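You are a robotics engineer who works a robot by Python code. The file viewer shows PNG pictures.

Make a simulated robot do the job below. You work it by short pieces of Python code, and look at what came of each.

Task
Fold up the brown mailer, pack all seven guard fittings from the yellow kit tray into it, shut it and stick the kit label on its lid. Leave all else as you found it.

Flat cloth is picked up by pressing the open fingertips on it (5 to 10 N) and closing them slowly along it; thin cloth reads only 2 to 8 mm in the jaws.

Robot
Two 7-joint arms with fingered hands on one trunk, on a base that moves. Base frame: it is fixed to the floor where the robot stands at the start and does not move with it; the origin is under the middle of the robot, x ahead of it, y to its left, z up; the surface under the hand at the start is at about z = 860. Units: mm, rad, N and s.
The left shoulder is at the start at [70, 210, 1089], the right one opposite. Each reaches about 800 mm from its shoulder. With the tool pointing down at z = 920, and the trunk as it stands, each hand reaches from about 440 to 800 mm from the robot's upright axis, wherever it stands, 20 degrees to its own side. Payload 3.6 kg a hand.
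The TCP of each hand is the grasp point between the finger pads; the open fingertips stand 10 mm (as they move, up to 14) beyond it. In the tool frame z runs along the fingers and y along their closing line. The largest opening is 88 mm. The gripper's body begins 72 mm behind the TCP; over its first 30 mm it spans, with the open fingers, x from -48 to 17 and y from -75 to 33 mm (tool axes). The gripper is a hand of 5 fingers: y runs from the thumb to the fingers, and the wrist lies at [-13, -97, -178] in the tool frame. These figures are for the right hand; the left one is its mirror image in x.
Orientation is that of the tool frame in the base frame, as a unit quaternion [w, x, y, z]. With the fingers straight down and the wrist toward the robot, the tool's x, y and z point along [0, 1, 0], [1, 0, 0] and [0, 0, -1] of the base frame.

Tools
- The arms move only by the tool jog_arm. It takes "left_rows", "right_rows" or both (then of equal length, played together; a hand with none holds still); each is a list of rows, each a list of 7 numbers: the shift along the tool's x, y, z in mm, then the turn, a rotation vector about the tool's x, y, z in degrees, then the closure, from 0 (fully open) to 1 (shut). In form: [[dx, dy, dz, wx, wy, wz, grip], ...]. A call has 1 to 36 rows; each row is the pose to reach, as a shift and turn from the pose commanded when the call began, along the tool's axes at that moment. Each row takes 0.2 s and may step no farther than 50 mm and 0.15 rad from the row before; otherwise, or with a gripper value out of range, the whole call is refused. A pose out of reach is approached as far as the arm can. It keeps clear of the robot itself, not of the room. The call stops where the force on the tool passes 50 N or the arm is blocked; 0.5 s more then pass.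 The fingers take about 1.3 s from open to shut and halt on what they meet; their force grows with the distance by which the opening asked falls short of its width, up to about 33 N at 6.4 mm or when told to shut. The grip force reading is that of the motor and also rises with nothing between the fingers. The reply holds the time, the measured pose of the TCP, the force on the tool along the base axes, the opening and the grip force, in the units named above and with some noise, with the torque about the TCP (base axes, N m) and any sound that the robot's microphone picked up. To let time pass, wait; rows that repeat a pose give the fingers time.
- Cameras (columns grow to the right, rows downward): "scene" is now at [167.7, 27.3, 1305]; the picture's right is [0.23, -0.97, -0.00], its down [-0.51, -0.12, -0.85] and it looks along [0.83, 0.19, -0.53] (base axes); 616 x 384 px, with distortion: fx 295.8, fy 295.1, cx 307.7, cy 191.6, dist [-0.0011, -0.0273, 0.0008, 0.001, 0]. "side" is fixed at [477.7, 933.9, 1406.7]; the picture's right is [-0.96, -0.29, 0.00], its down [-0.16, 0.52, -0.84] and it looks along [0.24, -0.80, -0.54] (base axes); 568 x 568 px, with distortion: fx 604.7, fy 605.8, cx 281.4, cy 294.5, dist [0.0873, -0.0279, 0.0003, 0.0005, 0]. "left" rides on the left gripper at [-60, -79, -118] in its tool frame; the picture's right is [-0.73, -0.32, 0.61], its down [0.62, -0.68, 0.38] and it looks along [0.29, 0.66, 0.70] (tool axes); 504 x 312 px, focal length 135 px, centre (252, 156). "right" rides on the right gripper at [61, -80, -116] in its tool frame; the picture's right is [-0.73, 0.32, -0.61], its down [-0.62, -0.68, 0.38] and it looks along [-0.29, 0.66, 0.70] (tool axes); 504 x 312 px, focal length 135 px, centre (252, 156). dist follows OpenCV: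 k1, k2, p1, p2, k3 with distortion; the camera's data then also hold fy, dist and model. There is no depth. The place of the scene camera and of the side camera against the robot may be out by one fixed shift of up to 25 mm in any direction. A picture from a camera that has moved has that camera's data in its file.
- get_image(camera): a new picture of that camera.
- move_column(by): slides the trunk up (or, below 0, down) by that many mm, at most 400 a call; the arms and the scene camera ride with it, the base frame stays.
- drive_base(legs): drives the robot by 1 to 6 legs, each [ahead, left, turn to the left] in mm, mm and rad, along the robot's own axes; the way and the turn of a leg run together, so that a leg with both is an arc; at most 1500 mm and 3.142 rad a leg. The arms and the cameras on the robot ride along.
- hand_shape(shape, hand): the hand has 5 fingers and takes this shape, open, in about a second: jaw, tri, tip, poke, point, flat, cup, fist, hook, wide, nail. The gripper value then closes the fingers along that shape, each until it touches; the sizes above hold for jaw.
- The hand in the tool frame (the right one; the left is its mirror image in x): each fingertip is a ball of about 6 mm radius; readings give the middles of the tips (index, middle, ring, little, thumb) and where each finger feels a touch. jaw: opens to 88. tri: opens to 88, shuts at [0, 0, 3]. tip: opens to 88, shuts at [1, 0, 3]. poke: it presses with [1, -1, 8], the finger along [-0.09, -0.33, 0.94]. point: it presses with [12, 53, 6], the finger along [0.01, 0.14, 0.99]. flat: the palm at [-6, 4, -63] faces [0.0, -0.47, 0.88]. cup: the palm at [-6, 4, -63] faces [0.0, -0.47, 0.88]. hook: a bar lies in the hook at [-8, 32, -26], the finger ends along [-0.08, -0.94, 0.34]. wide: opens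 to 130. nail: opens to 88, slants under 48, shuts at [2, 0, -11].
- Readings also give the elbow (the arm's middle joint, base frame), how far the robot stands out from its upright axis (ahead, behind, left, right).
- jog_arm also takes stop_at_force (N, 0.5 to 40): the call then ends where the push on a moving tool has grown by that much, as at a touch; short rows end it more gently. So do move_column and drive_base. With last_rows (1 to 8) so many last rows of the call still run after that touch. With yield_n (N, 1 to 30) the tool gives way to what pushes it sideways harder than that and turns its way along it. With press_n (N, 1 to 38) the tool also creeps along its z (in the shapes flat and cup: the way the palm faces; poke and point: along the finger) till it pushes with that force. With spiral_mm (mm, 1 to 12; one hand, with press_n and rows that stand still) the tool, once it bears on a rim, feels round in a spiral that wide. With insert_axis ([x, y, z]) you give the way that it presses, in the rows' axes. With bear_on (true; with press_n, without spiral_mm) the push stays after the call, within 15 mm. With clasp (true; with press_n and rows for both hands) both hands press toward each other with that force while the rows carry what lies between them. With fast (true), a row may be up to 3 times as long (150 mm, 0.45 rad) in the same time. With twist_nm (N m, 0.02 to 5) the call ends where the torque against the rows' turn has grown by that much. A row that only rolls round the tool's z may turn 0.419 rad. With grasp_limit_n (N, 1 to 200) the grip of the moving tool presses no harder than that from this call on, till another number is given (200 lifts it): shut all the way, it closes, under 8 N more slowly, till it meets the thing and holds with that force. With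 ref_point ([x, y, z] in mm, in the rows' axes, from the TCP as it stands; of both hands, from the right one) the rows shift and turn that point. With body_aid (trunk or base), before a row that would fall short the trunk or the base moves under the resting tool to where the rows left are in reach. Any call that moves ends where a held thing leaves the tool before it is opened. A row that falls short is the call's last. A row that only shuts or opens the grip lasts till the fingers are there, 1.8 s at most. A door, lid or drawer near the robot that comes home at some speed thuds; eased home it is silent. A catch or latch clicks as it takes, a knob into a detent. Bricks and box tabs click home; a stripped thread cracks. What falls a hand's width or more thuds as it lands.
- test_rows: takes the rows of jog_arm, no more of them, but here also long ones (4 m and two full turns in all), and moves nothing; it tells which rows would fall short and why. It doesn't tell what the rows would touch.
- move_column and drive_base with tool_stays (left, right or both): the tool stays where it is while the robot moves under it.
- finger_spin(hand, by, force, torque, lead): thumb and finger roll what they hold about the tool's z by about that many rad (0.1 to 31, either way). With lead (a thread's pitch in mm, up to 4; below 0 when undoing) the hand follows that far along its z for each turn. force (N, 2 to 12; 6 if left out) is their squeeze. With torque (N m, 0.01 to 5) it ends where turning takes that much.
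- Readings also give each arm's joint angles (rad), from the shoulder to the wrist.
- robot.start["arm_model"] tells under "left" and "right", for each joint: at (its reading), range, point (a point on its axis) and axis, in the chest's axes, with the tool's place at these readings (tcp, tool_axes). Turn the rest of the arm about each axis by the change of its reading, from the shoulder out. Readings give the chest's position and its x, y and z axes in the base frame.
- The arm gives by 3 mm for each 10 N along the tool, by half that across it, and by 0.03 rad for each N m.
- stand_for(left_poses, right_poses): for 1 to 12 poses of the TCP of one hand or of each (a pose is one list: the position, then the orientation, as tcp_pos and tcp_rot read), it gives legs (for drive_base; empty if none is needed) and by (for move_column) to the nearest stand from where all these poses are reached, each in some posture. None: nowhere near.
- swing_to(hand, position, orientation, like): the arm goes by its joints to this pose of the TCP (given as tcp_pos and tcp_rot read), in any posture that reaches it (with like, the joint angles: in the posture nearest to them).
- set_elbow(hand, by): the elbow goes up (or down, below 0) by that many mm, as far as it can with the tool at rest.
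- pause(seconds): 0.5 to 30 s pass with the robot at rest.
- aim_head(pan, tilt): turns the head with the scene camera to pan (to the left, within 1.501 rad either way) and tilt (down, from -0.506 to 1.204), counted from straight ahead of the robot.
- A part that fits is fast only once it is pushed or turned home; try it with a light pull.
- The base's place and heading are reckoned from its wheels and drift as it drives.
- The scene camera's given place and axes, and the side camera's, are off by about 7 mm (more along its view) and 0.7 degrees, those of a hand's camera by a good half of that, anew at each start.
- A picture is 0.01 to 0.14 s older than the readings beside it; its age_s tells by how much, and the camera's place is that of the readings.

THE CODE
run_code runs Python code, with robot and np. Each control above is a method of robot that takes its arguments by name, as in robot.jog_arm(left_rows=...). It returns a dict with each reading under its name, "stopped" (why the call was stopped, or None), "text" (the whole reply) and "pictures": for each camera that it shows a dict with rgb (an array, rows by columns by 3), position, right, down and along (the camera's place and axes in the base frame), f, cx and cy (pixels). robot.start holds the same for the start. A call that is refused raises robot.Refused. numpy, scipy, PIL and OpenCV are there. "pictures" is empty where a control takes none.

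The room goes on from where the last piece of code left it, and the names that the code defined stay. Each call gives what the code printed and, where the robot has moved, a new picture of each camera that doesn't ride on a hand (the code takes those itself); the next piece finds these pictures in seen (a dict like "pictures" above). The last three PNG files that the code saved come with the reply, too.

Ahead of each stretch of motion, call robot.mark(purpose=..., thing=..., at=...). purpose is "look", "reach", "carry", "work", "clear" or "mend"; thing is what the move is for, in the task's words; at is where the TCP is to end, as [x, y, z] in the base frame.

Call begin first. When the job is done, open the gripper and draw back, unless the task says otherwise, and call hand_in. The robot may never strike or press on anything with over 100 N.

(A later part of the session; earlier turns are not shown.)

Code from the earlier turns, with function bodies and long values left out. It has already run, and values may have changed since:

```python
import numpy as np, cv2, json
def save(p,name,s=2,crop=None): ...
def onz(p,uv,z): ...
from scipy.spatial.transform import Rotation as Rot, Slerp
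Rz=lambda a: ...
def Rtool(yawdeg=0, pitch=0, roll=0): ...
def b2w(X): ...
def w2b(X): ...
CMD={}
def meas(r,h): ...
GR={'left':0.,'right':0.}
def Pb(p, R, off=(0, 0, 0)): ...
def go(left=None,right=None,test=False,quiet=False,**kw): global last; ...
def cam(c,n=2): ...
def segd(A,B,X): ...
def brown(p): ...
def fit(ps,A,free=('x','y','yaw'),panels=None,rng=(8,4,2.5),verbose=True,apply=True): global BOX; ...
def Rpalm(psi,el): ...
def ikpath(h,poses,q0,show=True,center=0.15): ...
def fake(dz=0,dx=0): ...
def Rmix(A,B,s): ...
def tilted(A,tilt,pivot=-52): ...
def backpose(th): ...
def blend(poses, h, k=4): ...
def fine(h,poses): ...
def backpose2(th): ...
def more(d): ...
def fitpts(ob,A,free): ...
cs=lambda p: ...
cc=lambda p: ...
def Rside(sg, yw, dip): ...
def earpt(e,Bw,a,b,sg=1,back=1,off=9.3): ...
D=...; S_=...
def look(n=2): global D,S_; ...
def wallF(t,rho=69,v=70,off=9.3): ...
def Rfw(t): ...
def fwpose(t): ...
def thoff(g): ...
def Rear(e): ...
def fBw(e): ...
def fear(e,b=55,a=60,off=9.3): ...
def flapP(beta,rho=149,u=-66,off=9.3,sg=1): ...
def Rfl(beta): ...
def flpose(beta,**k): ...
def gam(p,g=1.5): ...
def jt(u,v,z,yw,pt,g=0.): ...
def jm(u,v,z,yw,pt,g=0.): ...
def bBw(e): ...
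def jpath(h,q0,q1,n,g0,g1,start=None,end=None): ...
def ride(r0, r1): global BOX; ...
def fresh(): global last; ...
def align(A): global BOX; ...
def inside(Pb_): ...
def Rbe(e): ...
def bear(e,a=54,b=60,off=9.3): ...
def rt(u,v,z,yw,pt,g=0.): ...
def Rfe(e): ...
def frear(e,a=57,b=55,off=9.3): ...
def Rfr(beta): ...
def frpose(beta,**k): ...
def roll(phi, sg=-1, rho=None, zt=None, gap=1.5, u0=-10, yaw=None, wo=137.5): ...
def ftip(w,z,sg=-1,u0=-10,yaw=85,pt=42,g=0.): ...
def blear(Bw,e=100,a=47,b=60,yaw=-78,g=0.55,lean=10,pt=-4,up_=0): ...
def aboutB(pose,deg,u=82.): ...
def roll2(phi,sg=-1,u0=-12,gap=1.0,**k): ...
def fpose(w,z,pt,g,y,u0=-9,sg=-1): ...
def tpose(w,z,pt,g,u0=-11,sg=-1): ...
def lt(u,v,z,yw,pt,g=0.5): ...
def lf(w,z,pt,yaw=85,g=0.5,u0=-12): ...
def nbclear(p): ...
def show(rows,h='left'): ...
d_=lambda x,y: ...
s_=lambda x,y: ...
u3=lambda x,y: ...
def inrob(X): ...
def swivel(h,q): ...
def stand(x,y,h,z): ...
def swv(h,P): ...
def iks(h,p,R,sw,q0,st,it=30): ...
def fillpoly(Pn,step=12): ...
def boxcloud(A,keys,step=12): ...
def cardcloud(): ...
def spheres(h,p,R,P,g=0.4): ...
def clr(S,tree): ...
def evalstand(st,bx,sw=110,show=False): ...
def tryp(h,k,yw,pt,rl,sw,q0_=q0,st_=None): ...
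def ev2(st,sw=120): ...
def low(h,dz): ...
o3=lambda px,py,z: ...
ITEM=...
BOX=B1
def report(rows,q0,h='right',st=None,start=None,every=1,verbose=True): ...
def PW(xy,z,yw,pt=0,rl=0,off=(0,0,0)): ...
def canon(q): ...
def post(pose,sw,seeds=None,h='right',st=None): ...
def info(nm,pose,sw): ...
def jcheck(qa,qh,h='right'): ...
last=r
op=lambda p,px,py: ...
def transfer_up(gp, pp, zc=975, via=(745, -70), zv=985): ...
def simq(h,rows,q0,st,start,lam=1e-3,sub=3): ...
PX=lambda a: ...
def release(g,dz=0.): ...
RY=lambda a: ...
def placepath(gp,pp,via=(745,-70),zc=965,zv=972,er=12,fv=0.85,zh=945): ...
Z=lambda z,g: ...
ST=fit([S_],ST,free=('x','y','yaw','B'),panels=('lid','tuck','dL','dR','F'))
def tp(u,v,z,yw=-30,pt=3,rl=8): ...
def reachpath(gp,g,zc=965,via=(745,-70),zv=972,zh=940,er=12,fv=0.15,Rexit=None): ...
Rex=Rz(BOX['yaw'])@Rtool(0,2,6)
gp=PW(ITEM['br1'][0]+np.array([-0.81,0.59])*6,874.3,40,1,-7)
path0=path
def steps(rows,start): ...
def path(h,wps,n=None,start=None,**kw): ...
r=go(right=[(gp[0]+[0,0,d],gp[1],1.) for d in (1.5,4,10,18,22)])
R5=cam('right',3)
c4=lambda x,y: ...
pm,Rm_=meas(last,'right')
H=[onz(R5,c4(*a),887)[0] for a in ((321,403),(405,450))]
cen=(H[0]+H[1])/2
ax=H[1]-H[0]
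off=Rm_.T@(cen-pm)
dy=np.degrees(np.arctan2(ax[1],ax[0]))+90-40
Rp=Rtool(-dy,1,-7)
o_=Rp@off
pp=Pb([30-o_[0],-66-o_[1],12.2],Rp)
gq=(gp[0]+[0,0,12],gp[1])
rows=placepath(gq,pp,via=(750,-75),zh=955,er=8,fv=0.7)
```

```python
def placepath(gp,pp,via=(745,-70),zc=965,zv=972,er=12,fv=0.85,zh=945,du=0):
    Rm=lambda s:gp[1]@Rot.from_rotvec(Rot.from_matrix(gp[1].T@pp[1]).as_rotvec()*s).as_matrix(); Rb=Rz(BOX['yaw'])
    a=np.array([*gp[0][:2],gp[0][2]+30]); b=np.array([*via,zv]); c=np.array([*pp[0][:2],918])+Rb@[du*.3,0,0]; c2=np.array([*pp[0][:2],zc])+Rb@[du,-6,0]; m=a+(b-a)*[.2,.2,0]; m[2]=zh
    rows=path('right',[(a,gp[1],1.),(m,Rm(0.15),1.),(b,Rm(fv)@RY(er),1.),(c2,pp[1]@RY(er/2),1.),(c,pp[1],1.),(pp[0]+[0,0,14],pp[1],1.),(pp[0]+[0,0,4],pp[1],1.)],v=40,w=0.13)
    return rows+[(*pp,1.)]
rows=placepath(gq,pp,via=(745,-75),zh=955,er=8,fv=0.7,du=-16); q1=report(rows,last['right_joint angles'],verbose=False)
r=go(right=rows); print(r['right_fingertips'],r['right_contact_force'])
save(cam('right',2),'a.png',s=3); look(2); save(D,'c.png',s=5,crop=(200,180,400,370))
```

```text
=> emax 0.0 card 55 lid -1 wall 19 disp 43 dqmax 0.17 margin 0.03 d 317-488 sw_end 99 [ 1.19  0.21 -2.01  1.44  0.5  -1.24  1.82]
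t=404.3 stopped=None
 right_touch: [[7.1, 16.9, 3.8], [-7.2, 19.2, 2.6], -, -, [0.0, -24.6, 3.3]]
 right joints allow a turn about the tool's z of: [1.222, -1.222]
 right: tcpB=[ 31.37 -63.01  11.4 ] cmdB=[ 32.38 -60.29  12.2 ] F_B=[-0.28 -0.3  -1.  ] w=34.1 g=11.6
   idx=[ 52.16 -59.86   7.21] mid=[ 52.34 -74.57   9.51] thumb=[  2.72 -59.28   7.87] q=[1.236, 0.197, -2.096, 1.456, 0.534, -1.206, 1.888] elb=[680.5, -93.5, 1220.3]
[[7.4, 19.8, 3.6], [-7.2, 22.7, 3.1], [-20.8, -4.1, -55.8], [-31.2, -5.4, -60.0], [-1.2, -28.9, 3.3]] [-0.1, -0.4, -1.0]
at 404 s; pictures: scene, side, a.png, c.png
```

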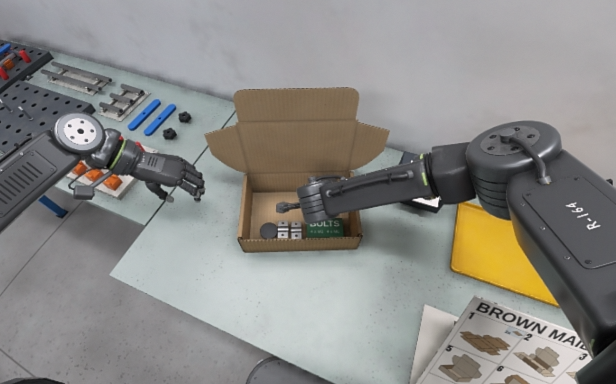

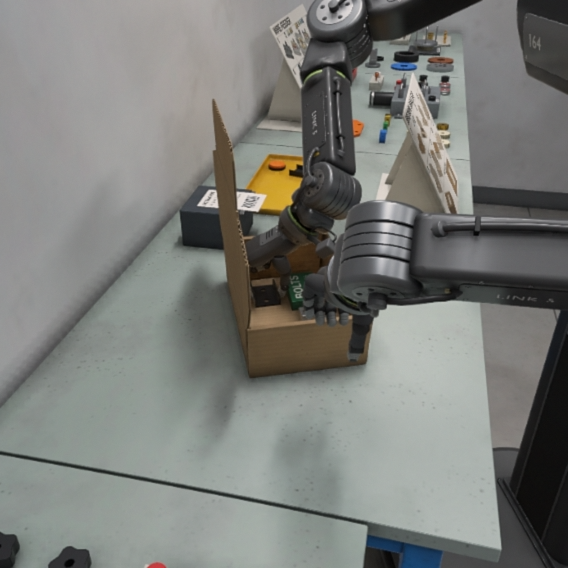

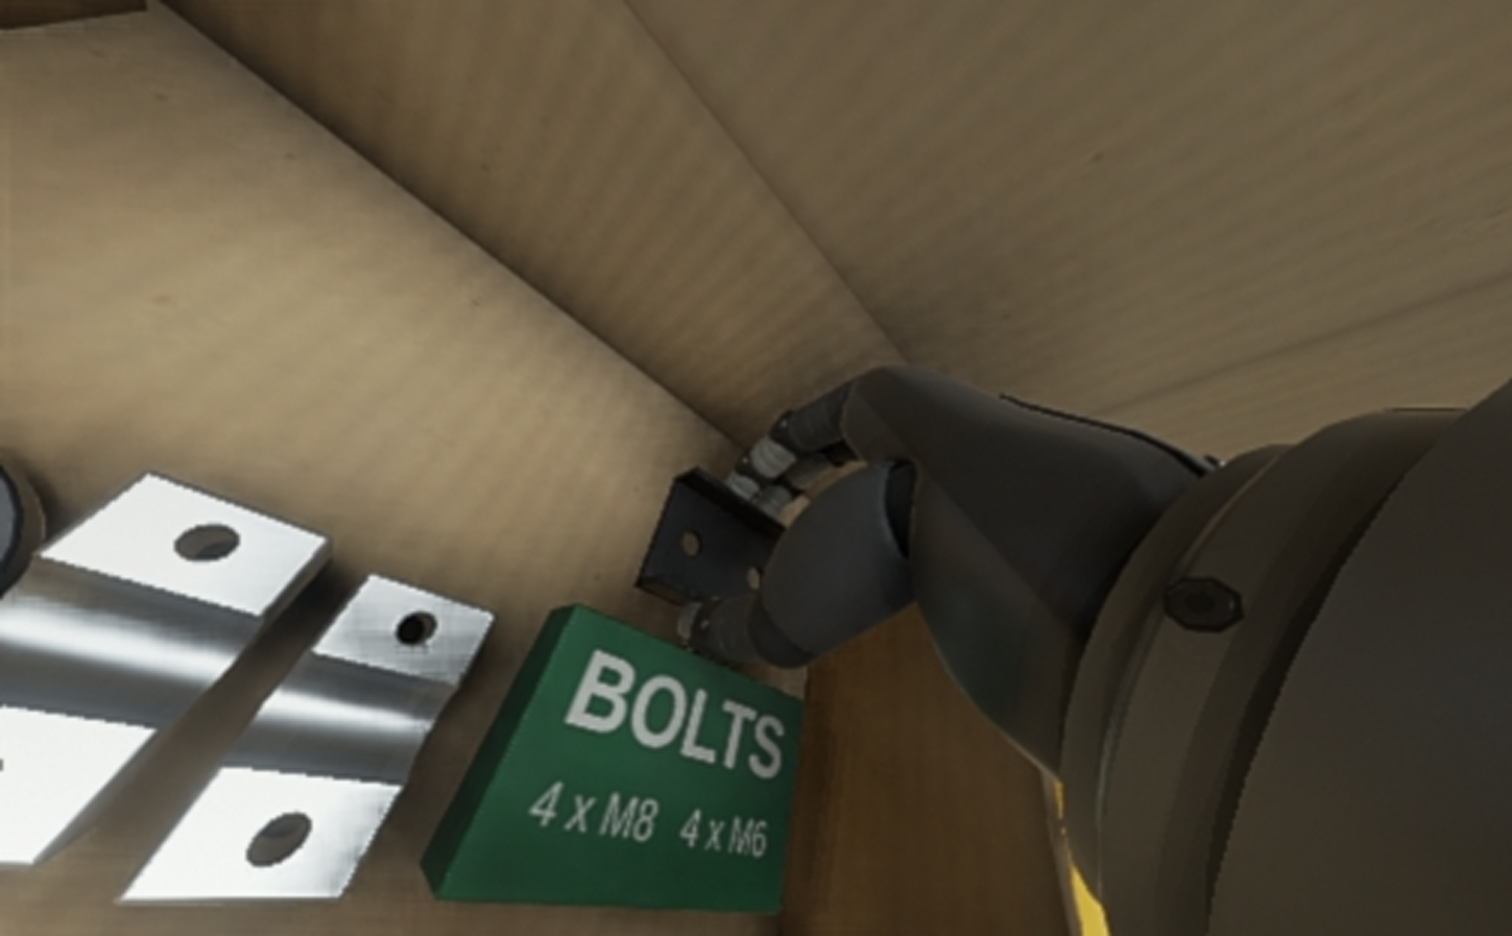

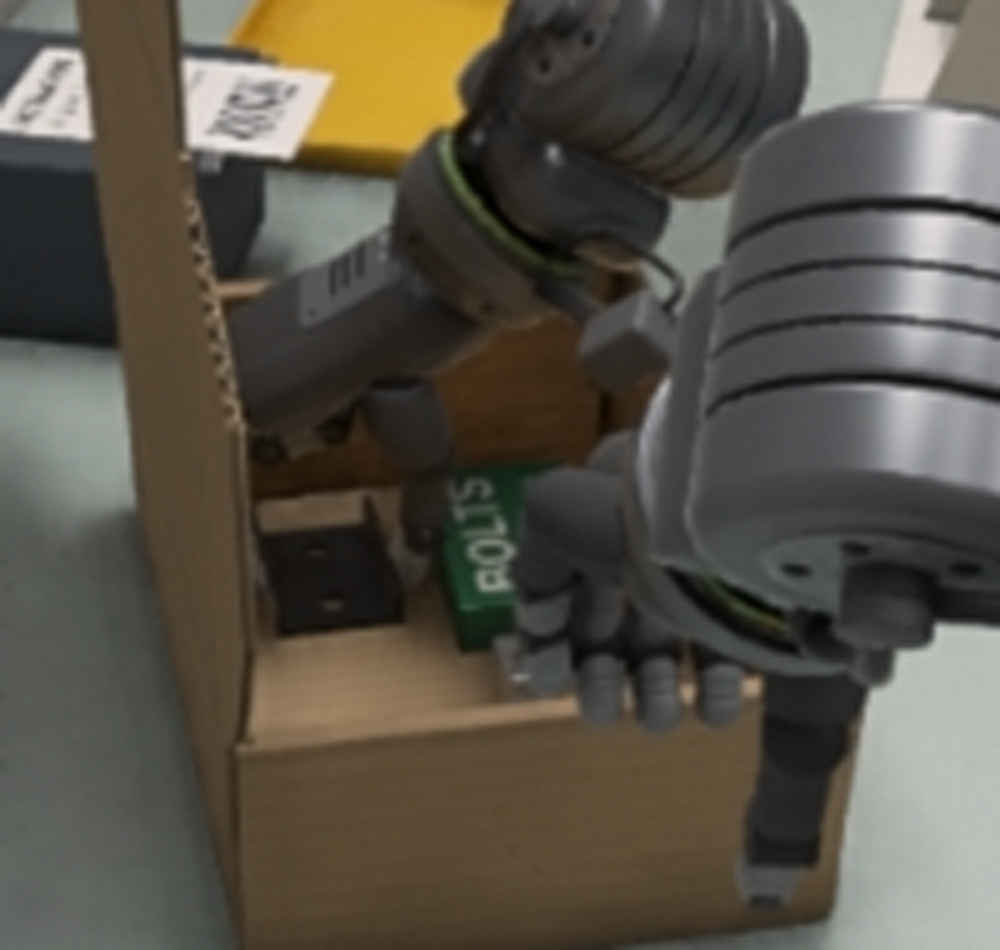

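```python
r=release(0.49,-1.2)
def reachpath(gp,g,zc=965,via=(745,-70),zv=972,zh=940,er=12,fv=0.15,Rexit=None,du=0,fm=0.88):
    p0,R0=CMD['right']; g0=GR['right']; R1=R0 if Rexit is None else Rexit; Rb=Rz(BOX['yaw'])
    Rm=lambda s:R1@Rot.from_rotvec(Rot.from_matrix(R1.T@gp[1]).as_rotvec()*s).as_matrix()
    a0=p0+[0,0,18]; a=np.array([*p0[:2],925])+Rb@[du*.35,0,0]; a2=np.array([*p0[:2],zc])+Rb@[du,-8,0]; b=np.array([*via,zv]); c=np.array([*gp[0][:2],gp[0][2]+30]); m=c+(b-c)*[.17,.17,0]; m[2]=zh
    Rx=lambda s:R0@Rot.from_rotvec(Rot.from_matrix(R0.T@R1).as_rotvec()*s).as_matrix()
    rows=path('right',[(a0,R0,g0),(a,Rx(.15),g0),(a2,Rx(.6)@RY(er/2),g0),(b,Rm(fv)@RY(er),g),(m,Rm(fm),g),(c,gp[1],g),(gp[0]+[0,0,3],gp[1],g)],v=42,w=0.13)
    return rows+[(*gp,g)]
for yw,rl,fm in ((-86,5,.85),(-86,5,.75),(-82,3,.8)):
    gp=PW(ITEM['br2'][0],874.3,yw,1,rl); rows=reachpath(gp,0.38,via=(745,-70),zh=938,er=12,fv=0.03,du=-16,fm=fm); print(yw,rl,len(rows)); report(rows,last['right_joint angles'],verbose=(yw==-86 and fm==.85),every=2)
```

```text
released None 49.6 [[6.8, 26.3, 4.4], [-7.0, 26.5, 2.8], [-20.8, -4.1, -55.8], [-31.2, -5.4, -60.0], [-1.1, -35.5, 2.8]] [[10.9, 28.0, 9.6], [-5.7, 53.5, -28.4], None, None, [-2.0, -43.1, -8.7]] None [104. 486.]
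-86 5 26
0 [732. 164. 889.] [ 1.26  0.2  -2.08  1.48  0.55 -1.23  1.87] e0 sw104 card116(4) lid-0(21) wall20(21) disp105 dq0.03 d481
2 [722. 154. 961.] [ 1.4   0.34 -2.03  1.77  0.6  -1.3   1.91] e0 sw103 card140(9) lid16(21) wall42(23) disp114 dq0.19 d424
4 [725.  97. 969.] [ 1.43  0.54 -2.07  1.97  0.5  -1.27  1.98] e0 sw105 card117(11) lid41(21) wall25(23) disp77 dq0.12 d379
6 [735.   5. 971.] [ 1.46  0.87 -2.16  2.16  0.35 -1.16  1.96] e0 sw108 card71(12) lid83(21) wall67(24) disp45 dq0.17 d334
8 [745. -73. 972.] [ 1.45  1.17 -2.19  2.22  0.24 -1.    1.88] e0 sw111 card50(13) lid147(23) wall136(24) disp39 dq0.13 d317
10 [ 754. -123.  971.] [ 1.39  1.28 -2.14  2.24  0.25 -1.11  1.98] e0 sw111 card47(13) lid200(23) wall168(19) disp47 dq0.05 d313
12 [ 763. -166.  968.] [ 1.34  1.34 -2.09  2.22  0.29 -1.2   2.09] e0 sw111 card49(13) lid202(19) wall184(19) disp85 dq0.06 d318
14 [ 772. -204.  964.] [ 1.3   1.36 -2.05  2.18  0.36 -1.29  2.22] e0 sw111 card56(13) lid205(19) wall203(19) disp109 dq0.06 d330
16 [ 781. -240.  957.] [ 1.27  1.37 -2.01  2.1   0.46 -1.35  2.34] e0 sw112 card69(12) lid214(19) wall229(19) disp128 dq0.06 d348
18 [ 791. -277.  949.] [ 1.3   1.36 -2.04  2.    0.58 -1.38  2.46] e0 sw114 card82(12) lid236(19) wall263(19) disp133 dq0.06 d373
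20 [ 800. -318.  939.] [ 1.32  1.34 -2.06  1.86  0.71 -1.38  2.55] e0 sw117 card95(11) lid273(19) wall286(13) disp152 dq0.07 d405
22 [ 812. -370.  913.] [ 1.24  1.33 -2.03  1.64  0.84 -1.28  2.62] e0 sw122 card98(10) lid308(13) wall322(13) disp190 dq0.12 d451
24 [ 812. -373.  877.] [ 1.14  1.24 -2.02  1.51  0.87 -1.21  2.68] e0 sw126 card89(9) lid309(13) wall313(13) disp170 dq0.05 d476
25 [ 812. -373.  874.] [ 1.13  1.23 -2.01  1.5   0.87 -1.2   2.68] e0 sw126 card88(9) lid309(13) wall312(13) disp168 dq0.02 d478
=> emax 0.0 card 47 lid -0 wall 20 disp 38 dqmax 0.19 margin 0.03 d 313-481 sw_end 126 [ 1.13  1.23 -2.01  1.5   0.87 -1.2   2.68]
-86 5 26
=> emax 0.0 card 48 lid -0 wall 20 disp 38 dqmax 0.19 margin 0.08 d 314-481 sw_end 125 [ 1.08  1.24 -1.95  1.5   0.85 -1.21  2.67]
-82 3 26
=> emax 0.0 card 49 lid -0 wall 20 disp 38 dqmax 0.18 margin 0.07 d 314-481 sw_end 125 [ 1.09  1.24 -1.96  1.5   0.84 -1.2   2.6 ]
at 406 s; pictures: scene, side
```

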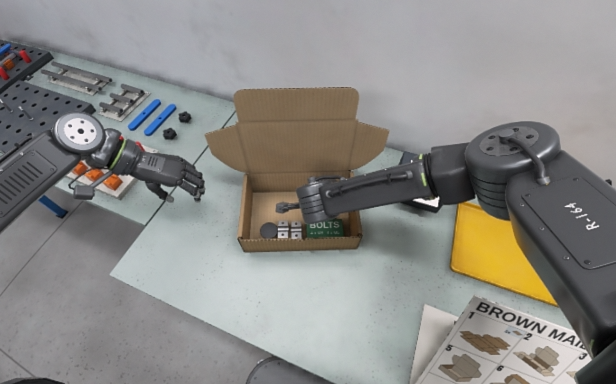

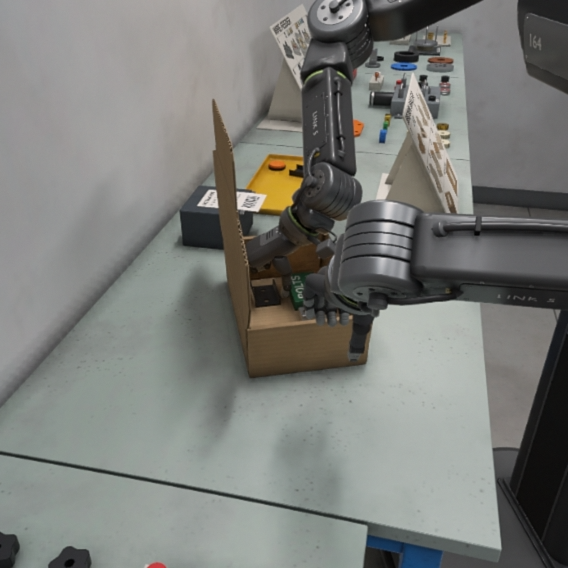

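```python
print(r['right_contact_force'])
def reachpath(gp,g,zc=965,via=(745,-70),zv=972,zh=940,er=12,fv=0.15,Rexit=None,du=0,fm=0.88):
    p0,R0=CMD['right']; g0=GR['right']; R1=R0 if Rexit is None else Rexit; Rb=Rz(BOX['yaw'])
    Rm=lambda s:R1@Rot.from_rotvec(Rot.from_matrix(R1.T@gp[1]).as_rotvec()*s).as_matrix()
    a0=p0+[0,0,16]+Rb@[du*.12,0,0]; a=np.array([*p0[:2],925])+Rb@[du*.6,0,0]; a2=np.array([*p0[:2],zc])+Rb@[du,-8,0]; b=np.array([*via,zv]); c=np.array([*gp[0][:2],gp[0][2]+30]); m=c+(b-c)*[.17,.17,0]; m[2]=zh
    Rx=lambda s:R0@Rot.from_rotvec(Rot.from_matrix(R0.T@R1).as_rotvec()*s).as_matrix()
    rows=path('right',[(a0,R0,g0),(a,Rx(.15),g0),(a2,Rx(.6)@RY(er/2),g0),(b,Rm(fv)@RY(er),g),(m,Rm(fm),g),(c,gp[1],g),(gp[0]+[0,0,3],gp[1],g)],v=42,w=0.13)
    return [(p0+[0,0,4]+Rb@[du*.08,0,0],R0,g0)]+rows+[(*gp,g)]
gp=PW(ITEM['br2'][0],874.5,-87,1,4); rows=reachpath(gp,0.38,via=(745,-70),zh=938,er=12,fv=0.03,du=-20,fm=.78); report(rows,last['right_joint angles'],verbose=False)
robot.mark(purpose='reach',thing='guard fitting (black bracket)',at=[float(x) for x in gp[0]])
r=go(right=rows+[(*gp,1.)]*3+[(gp[0]+[0,0,1],gp[1],1.)]*2,grasp_limit_n=12)
print(r['right_tcp_pos'],gp[0],r['right_fingertips'],r['right_contact_force'])
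look(2); R5=cam('right',3); save(R5,'a.png',s=4,crop=(150,80,380,260)); save(S_,'b.png',s=5,crop=(200,130,420,280))
ST=fit([S_],ST,free=('x','y','yaw','B'),panels=('lid','tuck','dL','dR','F'))
```

```text
[-1.9, 0.1, 0.8]
=> emax 0.0 card 49 lid 1 wall 19 disp 38 dqmax 0.18 margin 0.05 d 314-485 sw_end 124 [ 1.09  1.23 -1.95  1.48  0.89 -1.23  2.65]
t=413.3 stopped=None
 right_touch: [[7.6, 19.2, 2.1], [-6.8, 17.9, 3.7], -, -, [-1.5, -24.7, 3.2]]
 right joints allow a turn about the tool's z of: [1.571, -1.745]
 right: tcpB=[-151.74 -572.4    11.6 ] cmdB=[-152.25 -571.45   12.5 ] F_B=[ 0.42 -0.91  0.8 ] w=37.7 g=11.7
   idx=[-155.35 -597.29    9.46] mid=[-167.09 -588.99    8.39] thumb=[-138.73 -546.07    9.57] q=[1.152, 1.229, -2.033, 1.492, 0.902, -1.21, 2.667] elb=[630.6, -391.6, 1273.5]
[813.4, -373.6, 874.6] [ 812.5 -373.   874.5] [[7.2, 24.0, 3.0], [-7.0, 21.5, 3.1], [-20.3, -5.5, -49.0], [-31.0, -5.7, -53.9], [0.4, -29.4, 1.6]] [0.8, -0.6, 0.8]
fit {'x': 1.5, 'y': -0.8, 'yaw': 0.2, 'B': 89.3} n [142] mad 0.18
at 413 s; pictures: scene, side, a.png, b.png
```

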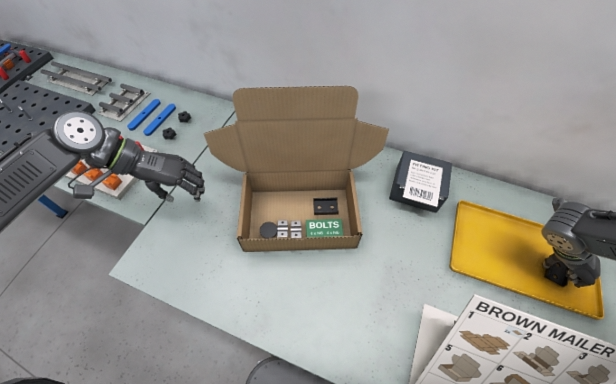

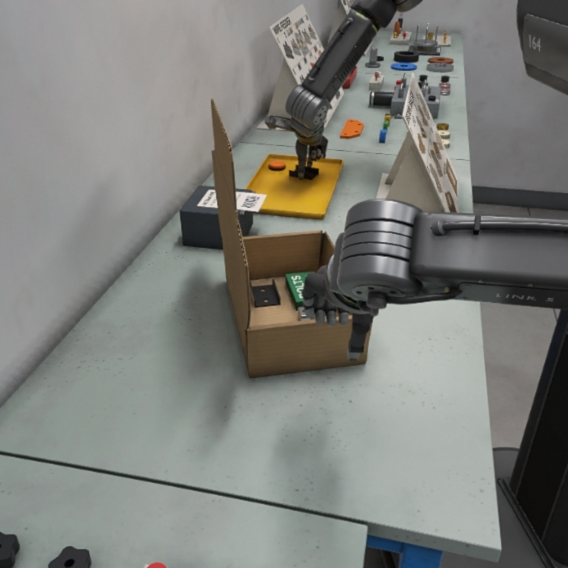

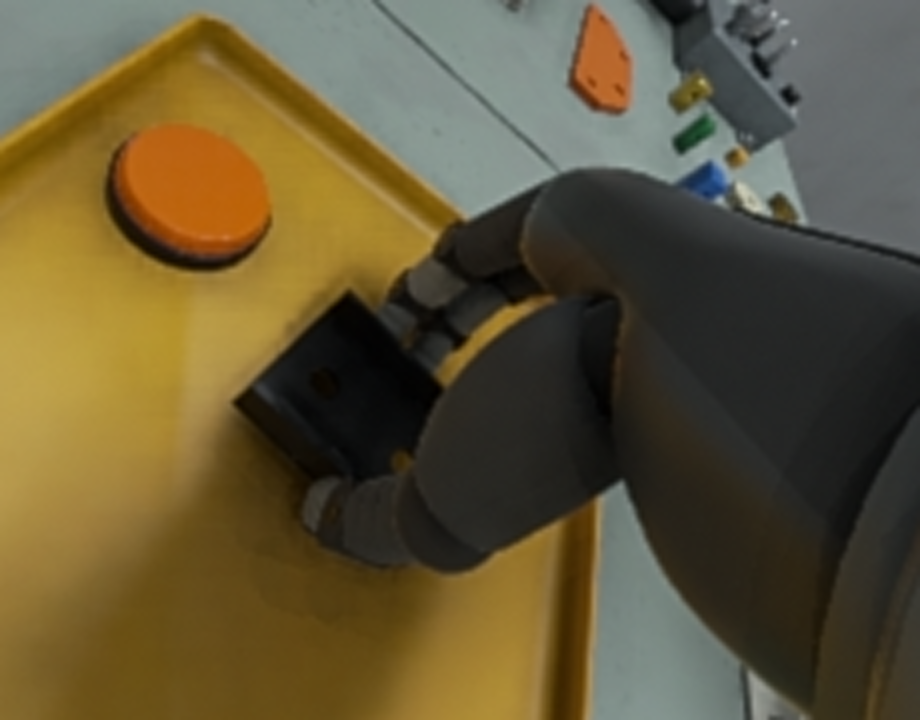

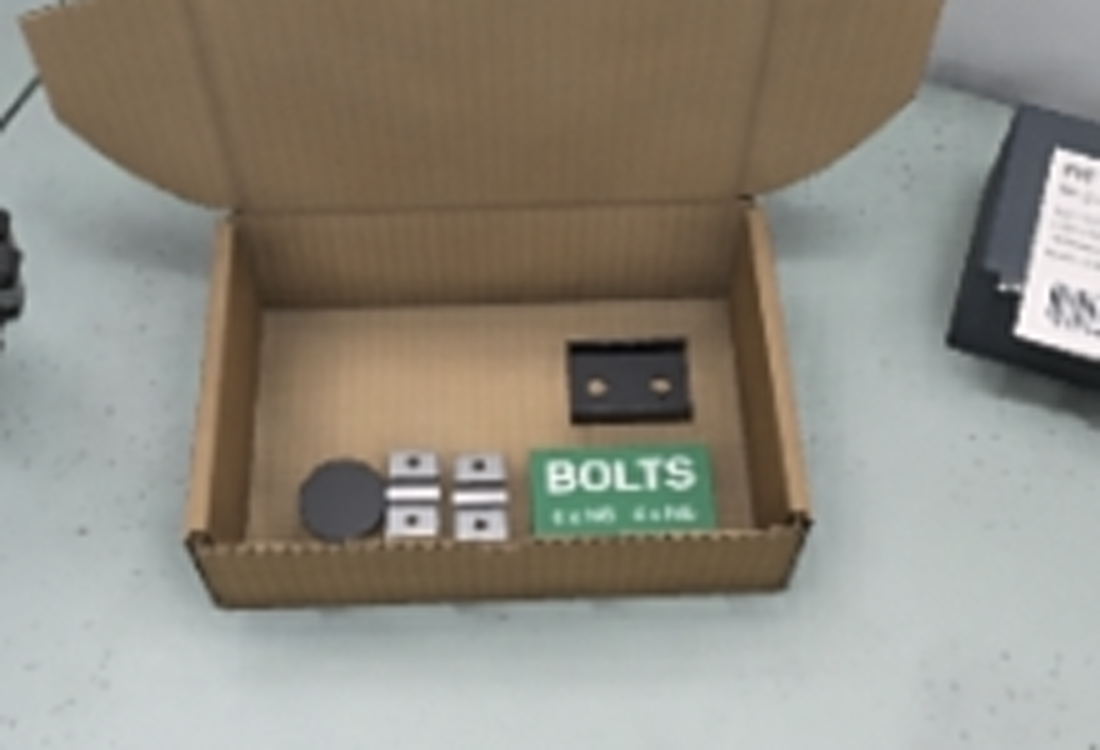

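```python
pm,Rm_=meas(last,'right'); H=[onz(R5,c4(*a),866.5)[0] for a in ((326,384),(401,461))]; cen=(H[0]+H[1])/2; ax=H[0]-H[1]
off=Rm_.T@(cen-pm); dy=np.degrees(np.arctan2(ax[1],ax[0]))-90+87
print(np.round(H,1),np.linalg.norm(ax),'in tool',off.round(1),dy)
dsk=onz(R5,c4(190,187),875)[0]; print('disc2',dsk.round(1))
Rp=Rtool(-dy,2.5,4); o_=Rp@off; pp=Pb([28.5,5-o_[1],12.6],Rp); print(w2b(pp[0]),o_)
gq=(gp[0]+[0,0,1],gp[1])
rows=placepath(gq,pp,via=(745,-75),zh=940,er=8,fv=0.88,du=-20); q1=report(rows,last['right_joint angles'],verbose=False); print(len(rows))
_=go(right=rows,test=True)
```

```text
[[ 825.8 -375.7  866.5]
 [ 796.  -370.9  866.5]] 30.17316851215191 in tool [-3.  -0.6  7.9] -12.15575890808617
disc2 [ 885.7 -392.   875. ]
[28.5   7.43 12.6 ] [ 0.28 -2.43 -8.12]
=> emax 0.0 card 51 lid -1 wall 25 disp 51 dqmax 0.16 margin 0.05 d 320-485 sw_end 93 [ 1.12  0.26 -1.93  1.46  0.33 -0.87  1.62]
30
every row is in reach
right fingertips at the last pose, as now bent (base frame): [[712.0, 243.0, 874.0], [719.0, 231.0, 873.0], [708.0, 198.0, 922.0], [715.0, 190.0, 927.0], [676.0, 203.0, 872.0]]
at 413 s; pictures: scene, side
```

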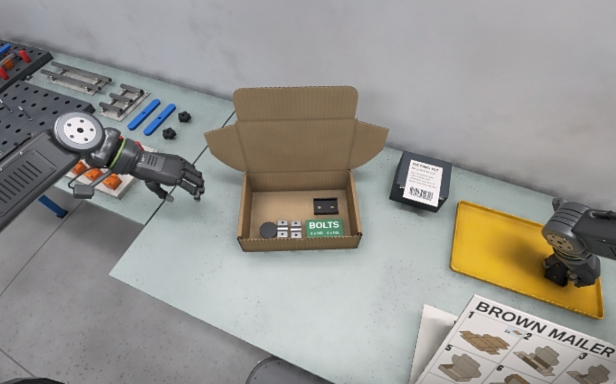

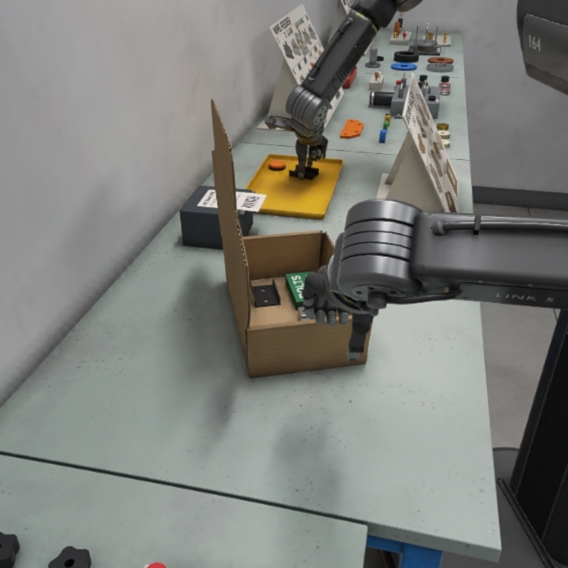

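```python
robot.mark(purpose='carry',thing='guard fitting (black bracket)',at=[float(x) for x in pp[0]])
r=go(right=rows); print(r['right_fingertips'],r['right_contact_force'])
save(cam('right',2),'a.png',s=3)
```

```text
t=419.9 stopped=None
 right_touch: [[6.8, 18.6, 3.2], [-7.2, 17.5, 2.4], -, -, [-0.7, -25.6, 2.7]]
 right joints allow a turn about the tool's z of: [1.745, -1.92]
 right: tcpB=[28.39  7.76 12.4 ] cmdB=[28.5   7.43 12.6 ] F_B=[-0.51  0.73 -1.  ] w=35.7 g=11.8
   idx=[49.39 19.8  10.03] mid=[49.79  5.61 10.38] thumb=[-0.18  0.58  7.95] q=[1.192, 0.237, -2.035, 1.477, 0.342, -0.848, 1.726] elb=[679.8, -108.1, 1209.5]
[[7.2, 22.9, 3.9], [-6.7, 20.4, 2.4], [-21.3, -3.5, -54.6], [-31.0, -3.4, -58.4], [-1.4, -29.6, 3.1]] [-0.8, 0.4, -1.0]
at 420 s; pictures: scene, side, a.png
```

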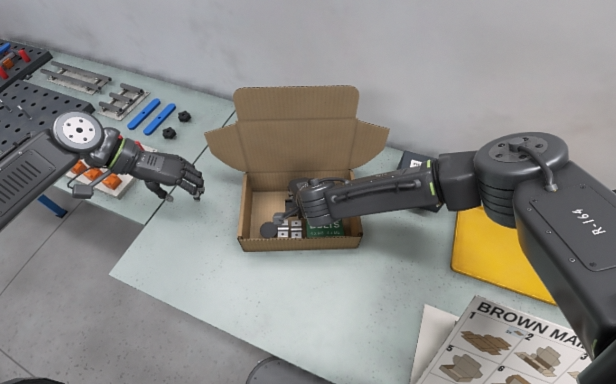

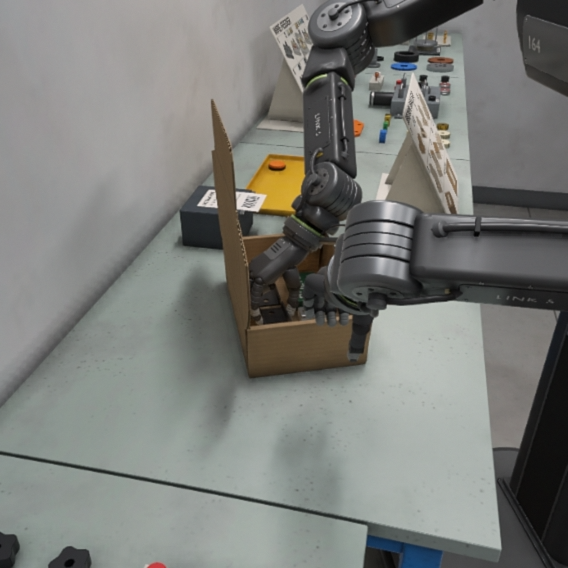

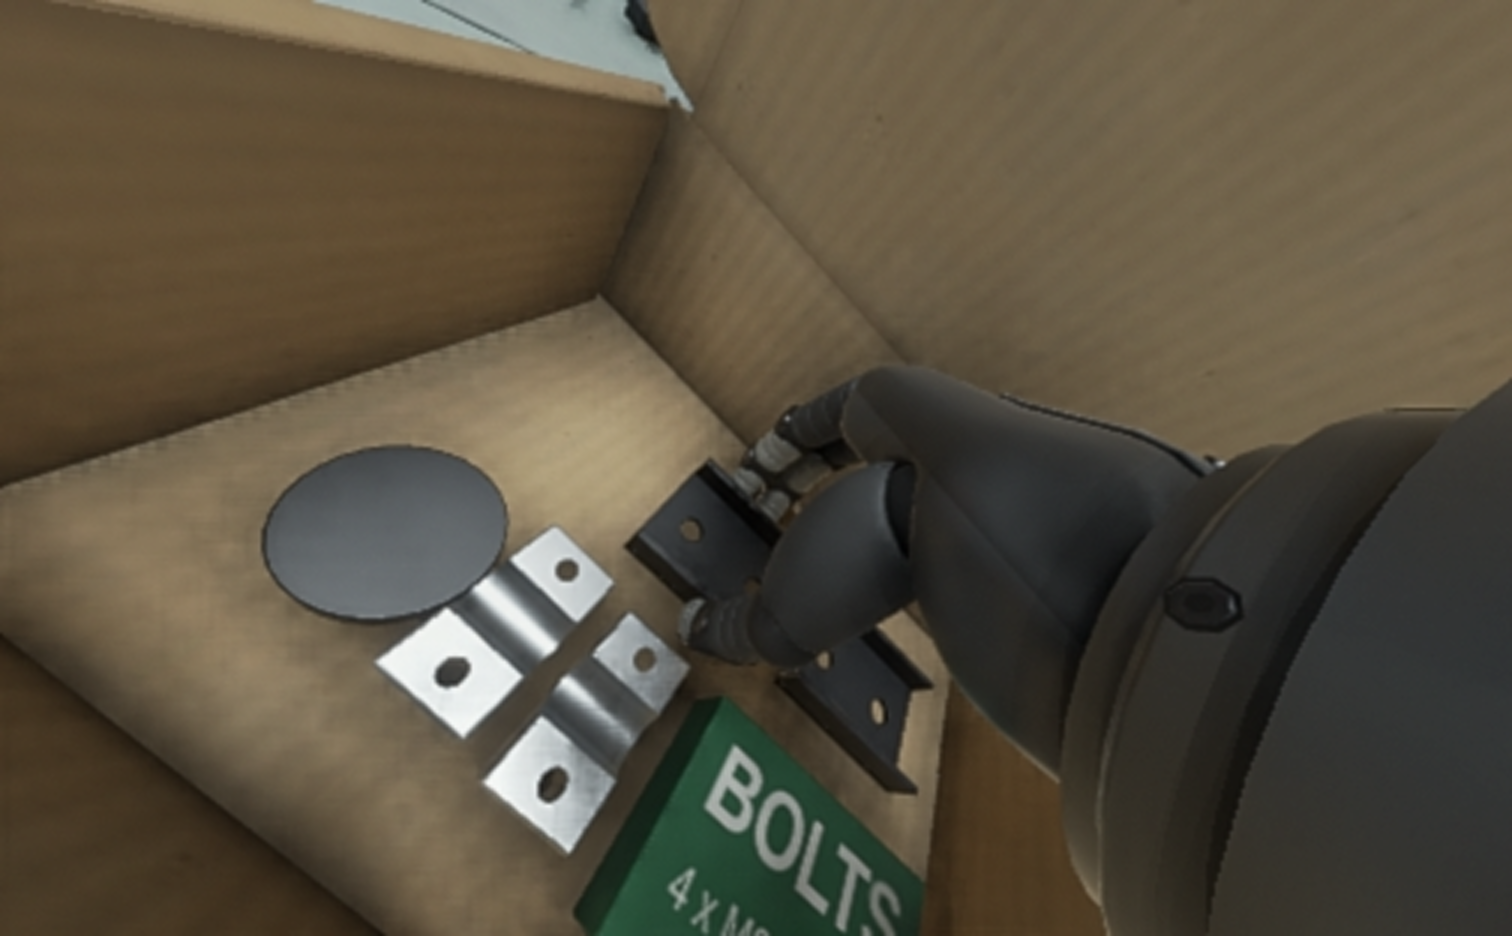

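```python
r=release(0.52,-1.0)
ITEM['disc2']=(np.array([885.7,-392.2]),-48,40)
gp=PW(ITEM['disc2'][0],872.6,-48,1,2.5,off=(0,-1,0)); rows=reachpath(gp,0.45,via=(748,-70),zh=938,er=10,fv=0.25,du=-20,fm=.88); report(rows,last['right_joint angles'],verbose=False); print(len(rows))
_=go(right=rows,test=True)
```

```text
released None 42.9 [[6.9, 25.2, 3.3], [-6.9, 27.1, 3.7], [-20.5, -4.3, -52.0], [-30.5, -5.6, -56.7], [0.1, -30.2, 3.4]] None None [100. 482.]
=> emax 0.0 card 51 lid 1 wall 26 disp 37 dqmax 0.19 margin 0.32 d 325-510 sw_end 128 [ 1.07  1.26 -1.95  1.31  0.64 -0.77  2.12]
24
every row is in reach
right fingertips at the last pose, as now bent (base frame): [[910.0, -408.0, 869.0], [900.0, -418.0, 867.0], [866.0, -404.0, 922.0], [858.0, -410.0, 927.0], [867.0, -371.0, 868.0]]
at 421 s; pictures: scene, side
```

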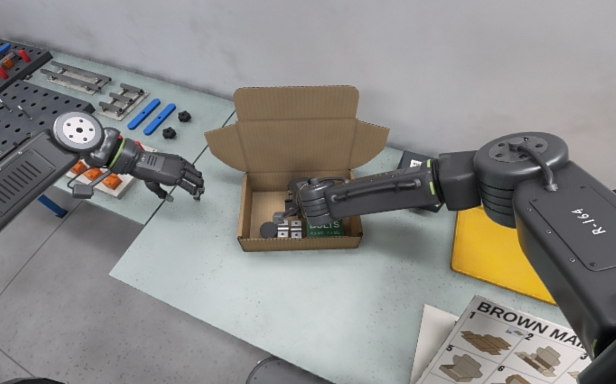

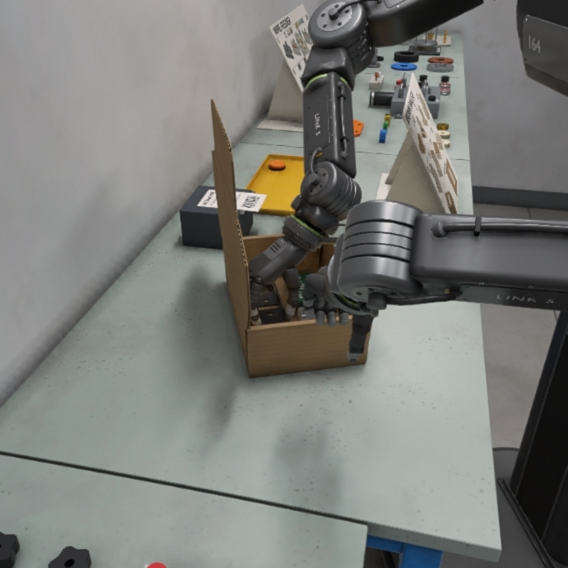

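```python
robot.mark(purpose='reach',thing='guard fitting (orange disc)',at=[float(x) for x in gp[0]])
r=go(right=rows+[(*gp,0.45)]+[(*gp,1.)]*6,grasp_limit_n=4)
print(r['right_tcp_pos'],gp[0],r['right_fingertips'],r['right_contact_force'])
look(2); R5=cam('right',3); save(R5,'a.png',s=6,crop=(190,120,310,230)); save(S_,'b.png',s=5,crop=(200,130,420,280))
```

```text
t=428.2 stopped=None
 left_mean force: [-0.07, 0.12, 0.04]
 right_mean force: [-0.42, 0.02, 7.31]
 right_touch: [[6.3, 15.9, 2.3], [-7.6, 17.1, 6.3], -, -, [1.3, -29.2, 7.3]]
 right joints allow a turn about the tool's z of: [1.222, -0.873]
 right: tcpB=[ -99.91 -626.56   10.8 ] cmdB=[-100.37 -622.94    9.62] F_B=[-0.29  0.73  6.2 ] w=35.9 g=3.4
   idx=[ -88.11 -644.21    8.48] mid=[-101.86 -648.57    7.95] thumb=[-107.03 -598.38    8.11] q=[1.171, 1.232, -2.103, 1.285, 0.672, -0.724, 2.152] elb=[627.9, -389.5, 1282.3]
[888.5, -395.9, 873.8] [ 886.37 -392.94  872.62] [[7.2, 19.9, 2.9], [-7.2, 20.9, 2.8], [-20.9, -5.8, -49.6], [-30.3, -7.3, -54.3], [-0.4, -29.1, 2.3]] [-0.6, 0.5, 6.2]
at 428 s; pictures: scene, side, a.png, b.png
```

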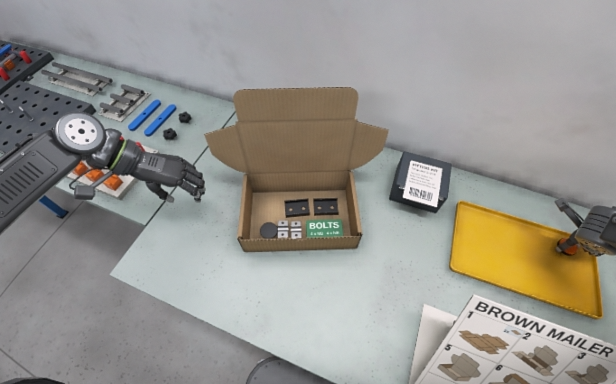

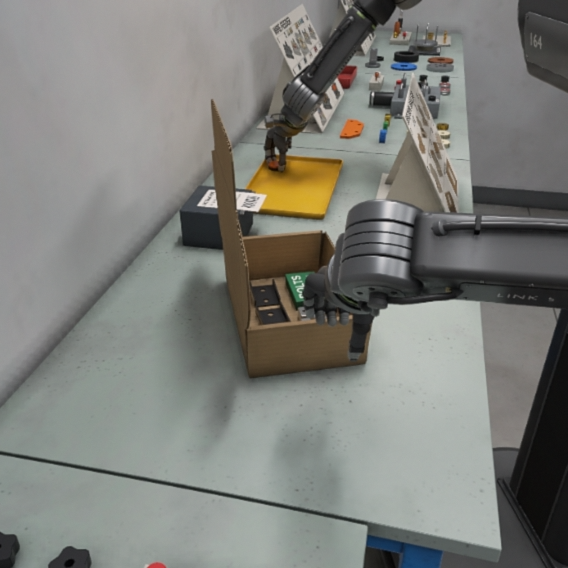

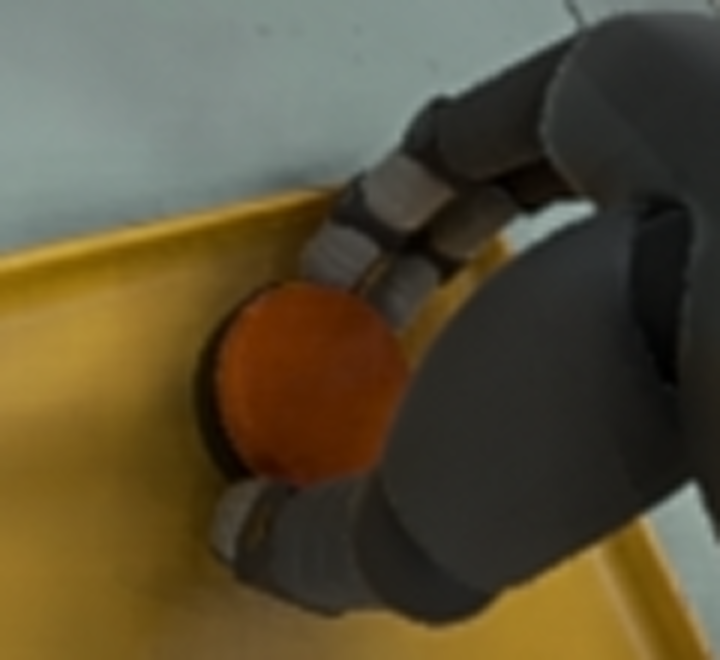

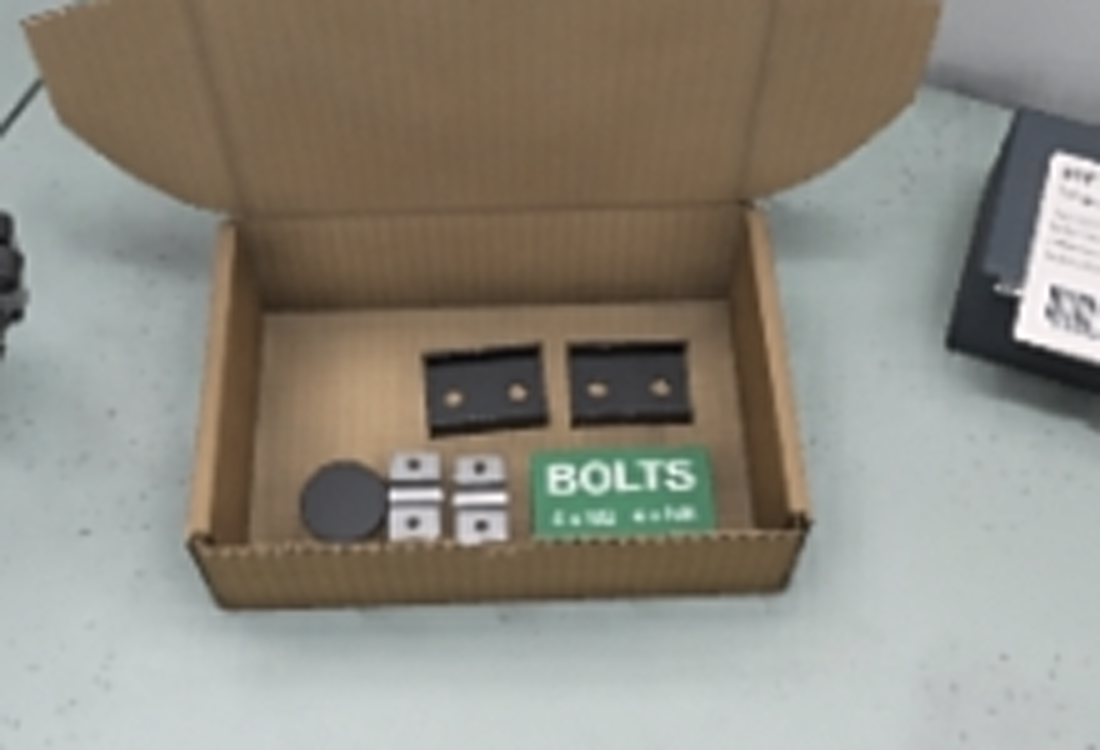

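```python
pp=Pb([24,74,11.5],Rtool(-6,1,2.5))
robot.mark(purpose='carry',thing='guard fitting (orange disc)',at=[float(x) for x in pp[0]])
r=go(right=[(gp[0]+[0,0,d],gp[1],1.) for d in (1.5,3,6,10)])
print(r['right_tcp_pos'],r['right_fingertips'],r['right_contact_force'])
save(cam('right',2),'a.png',s=6,crop=(190,120,310,230))
def fastplace(gp,pp):
    Rm=lambda s:gp[1]@Rot.from_rotvec(Rot.from_matrix(gp[1].T@pp[1]).as_rotvec()*s).as_matrix(); Rb=Rz(BOX['yaw'])
    W=[(np.array([872,-365,915]),Rm(.1),1.),(np.array([815,-240,950]),Rm(.5),1.),(np.array([752,-75,966]),Rm(.92)@RY(8),1.),(b2w([-5,-70,98]),pp[1]@RY(6),1.),(b2w([5,45,70]),pp[1]@RY(3),1.),(pp[0]+Rb@[-4,-3,24],pp[1],1.),(pp[0]+[0,0,3],pp[1],1.)]
    return path('right',W,v=44,w=0.135)+[(*pp,1.)]
rows=fastplace(gp,pp); q1=report(rows,last['right_joint angles'])
```

```text
t=430.1 stopped=None
 right_touch: [[5.6, 15.8, 2.6], [-5.8, 16.9, 3.1], -, -, [-0.8, -24.9, 3.5]]
 right joints allow a turn about the tool's z of: [1.396, -0.873]
 right: tcpB=[-100.37 -623.23   18.8 ] cmdB=[-100.37 -622.94   19.62] F_B=[-0.27 -0.08  0.8 ] w=35.4 g=4.4
   idx=[ -88.53 -640.86   16.51] mid=[-102.26 -645.26   16.  ] thumb=[-107.35 -595.95   15.87] q=[1.19, 1.26, -2.094, 1.333, 0.658, -0.757, 2.143] elb=[622.8, -395.8, 1281.8]
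[886.5, -393.2, 881.8] [[7.2, 19.9, 2.9], [-7.2, 20.9, 2.8], [-20.9, -4.9, -52.2], [-29.3, -6.1, -56.0], [-0.4, -28.2, 2.5]] [-0.2, -0.2, 0.8]
0 [ 882. -384.  895.] [ 1.21  1.31 -2.07  1.42  0.63 -0.8   2.11] e0 sw128 card100(9) lid340(19) wall371(13) disp186 dq0.08 d492
1 [ 871. -363.  916.] [ 1.25  1.38 -2.04  1.57  0.57 -0.85  2.06] e0 sw124 card100(10) lid321(19) wall352(19) disp178 dq0.15 d465
2 [ 856. -332.  929.] [ 1.26  1.43 -2.02  1.71  0.49 -0.88  2.01] e0 sw121 card94(10) lid295(19) wall321(19) disp163 dq0.14 d436
3 [ 841. -299.  939.] [ 1.26  1.45 -2.    1.83  0.42 -0.9   1.96] e0 sw118 card89(11) lid272(19) wall289(19) disp148 dq0.12 d411
4 [ 825. -264.  946.] [ 1.26  1.46 -1.99  1.93  0.37 -0.91  1.91] e0 sw116 card83(11) lid250(19) wall259(19) disp139 dq0.10 d388
5 [ 810. -227.  952.] [ 1.25  1.45 -1.98  2.02  0.33 -0.91  1.87] e0 sw115 card77(12) lid234(19) wall232(19) disp127 dq0.08 d368
6 [ 793. -188.  957.] [ 1.24  1.42 -1.98  2.09  0.29 -0.9   1.84] e0 sw113 card71(12) lid223(19) wall210(19) disp93 dq0.07 d351
7 [ 777. -148.  962.] [ 1.24  1.38 -1.97  2.14  0.27 -0.88  1.81] e0 sw111 card65(13) lid214(19) wall190(19) disp60 dq0.05 d339
8 [ 762. -106.  965.] [ 1.23  1.32 -1.96  2.17  0.25 -0.85  1.78] e0 sw109 card60(13) lid179(21) wall172(19) disp41 dq0.06 d331
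9 [749. -65. 966.] [ 1.23  1.23 -1.94  2.17  0.24 -0.86  1.77] e0 sw106 card56(13) lid141(21) wall135(24) disp47 dq0.09 d330
10 [740. -23. 966.] [ 1.22  1.1  -1.92  2.17  0.26 -0.96  1.8 ] e0 sw102 card53(13) lid106(21) wall94(24) disp52 dq0.13 d332
11 [731.  20. 965.] [ 1.22  0.95 -1.9   2.13  0.29 -1.05  1.82] e0 sw99 card61(12) lid77(21) wall56(24) disp55 dq0.14 d341
12 [723.  63. 964.] [ 1.22  0.81 -1.88  2.07  0.32 -1.11  1.83] e0 sw96 card73(11) lid60(21) wall25(24) disp59 dq0.14 d356
13 [714. 106. 962.] [ 1.22  0.67 -1.87  2.    0.36 -1.16  1.84] e0 sw94 card86(10) lid47(21) wall20(23) disp78 dq0.14 d373
14 [703. 146. 960.] [ 1.22  0.53 -1.86  1.91  0.39 -1.2   1.85] e0 sw92 card98(9) lid37(21) wall44(21) disp110 dq0.14 d393
15 [682. 187. 954.] [ 1.21  0.37 -1.86  1.81  0.42 -1.26  1.87] e0 sw90 card105(8) lid35(21) wall61(22) disp149 dq0.16 d416
16 [663. 225. 942.] [ 1.19  0.22 -1.86  1.67  0.43 -1.28  1.88] e0 sw88 card103(4) lid33(21) wall53(22) disp187 dq0.15 d444
17 [659. 259. 921.] [ 1.16  0.08 -1.88  1.47  0.46 -1.25  1.85] e0 sw88 card96(4) lid20(21) wall47(22) disp213 dq0.20 d482
18 [660. 276. 893.] [ 1.11 -0.02 -1.91  1.29  0.46 -1.19  1.83] e0 sw88 card89(4) lid10(21) wall25(22) disp224 dq0.18 d513
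19 [662. 279. 878.] [ 1.08 -0.05 -1.92  1.22  0.45 -1.15  1.82] e0 sw88 card85(4) lid7(21) wall24(22) disp224 dq0.07 d524
20 [662. 279. 874.] [ 1.08 -0.05 -1.92  1.21  0.45 -1.14  1.82] e0 sw88 card84(4) lid7(21) wall24(22) disp224 dq0.01 d525
=> emax 0.0 card 53 lid 7 wall 20 disp 41 dqmax 0.20 margin 0.13 d 330-525 sw_end 88 [ 1.08 -0.05 -1.92  1.21  0.45 -1.14  1.82]
at 430 s; pictures: scene, side, a.png
```

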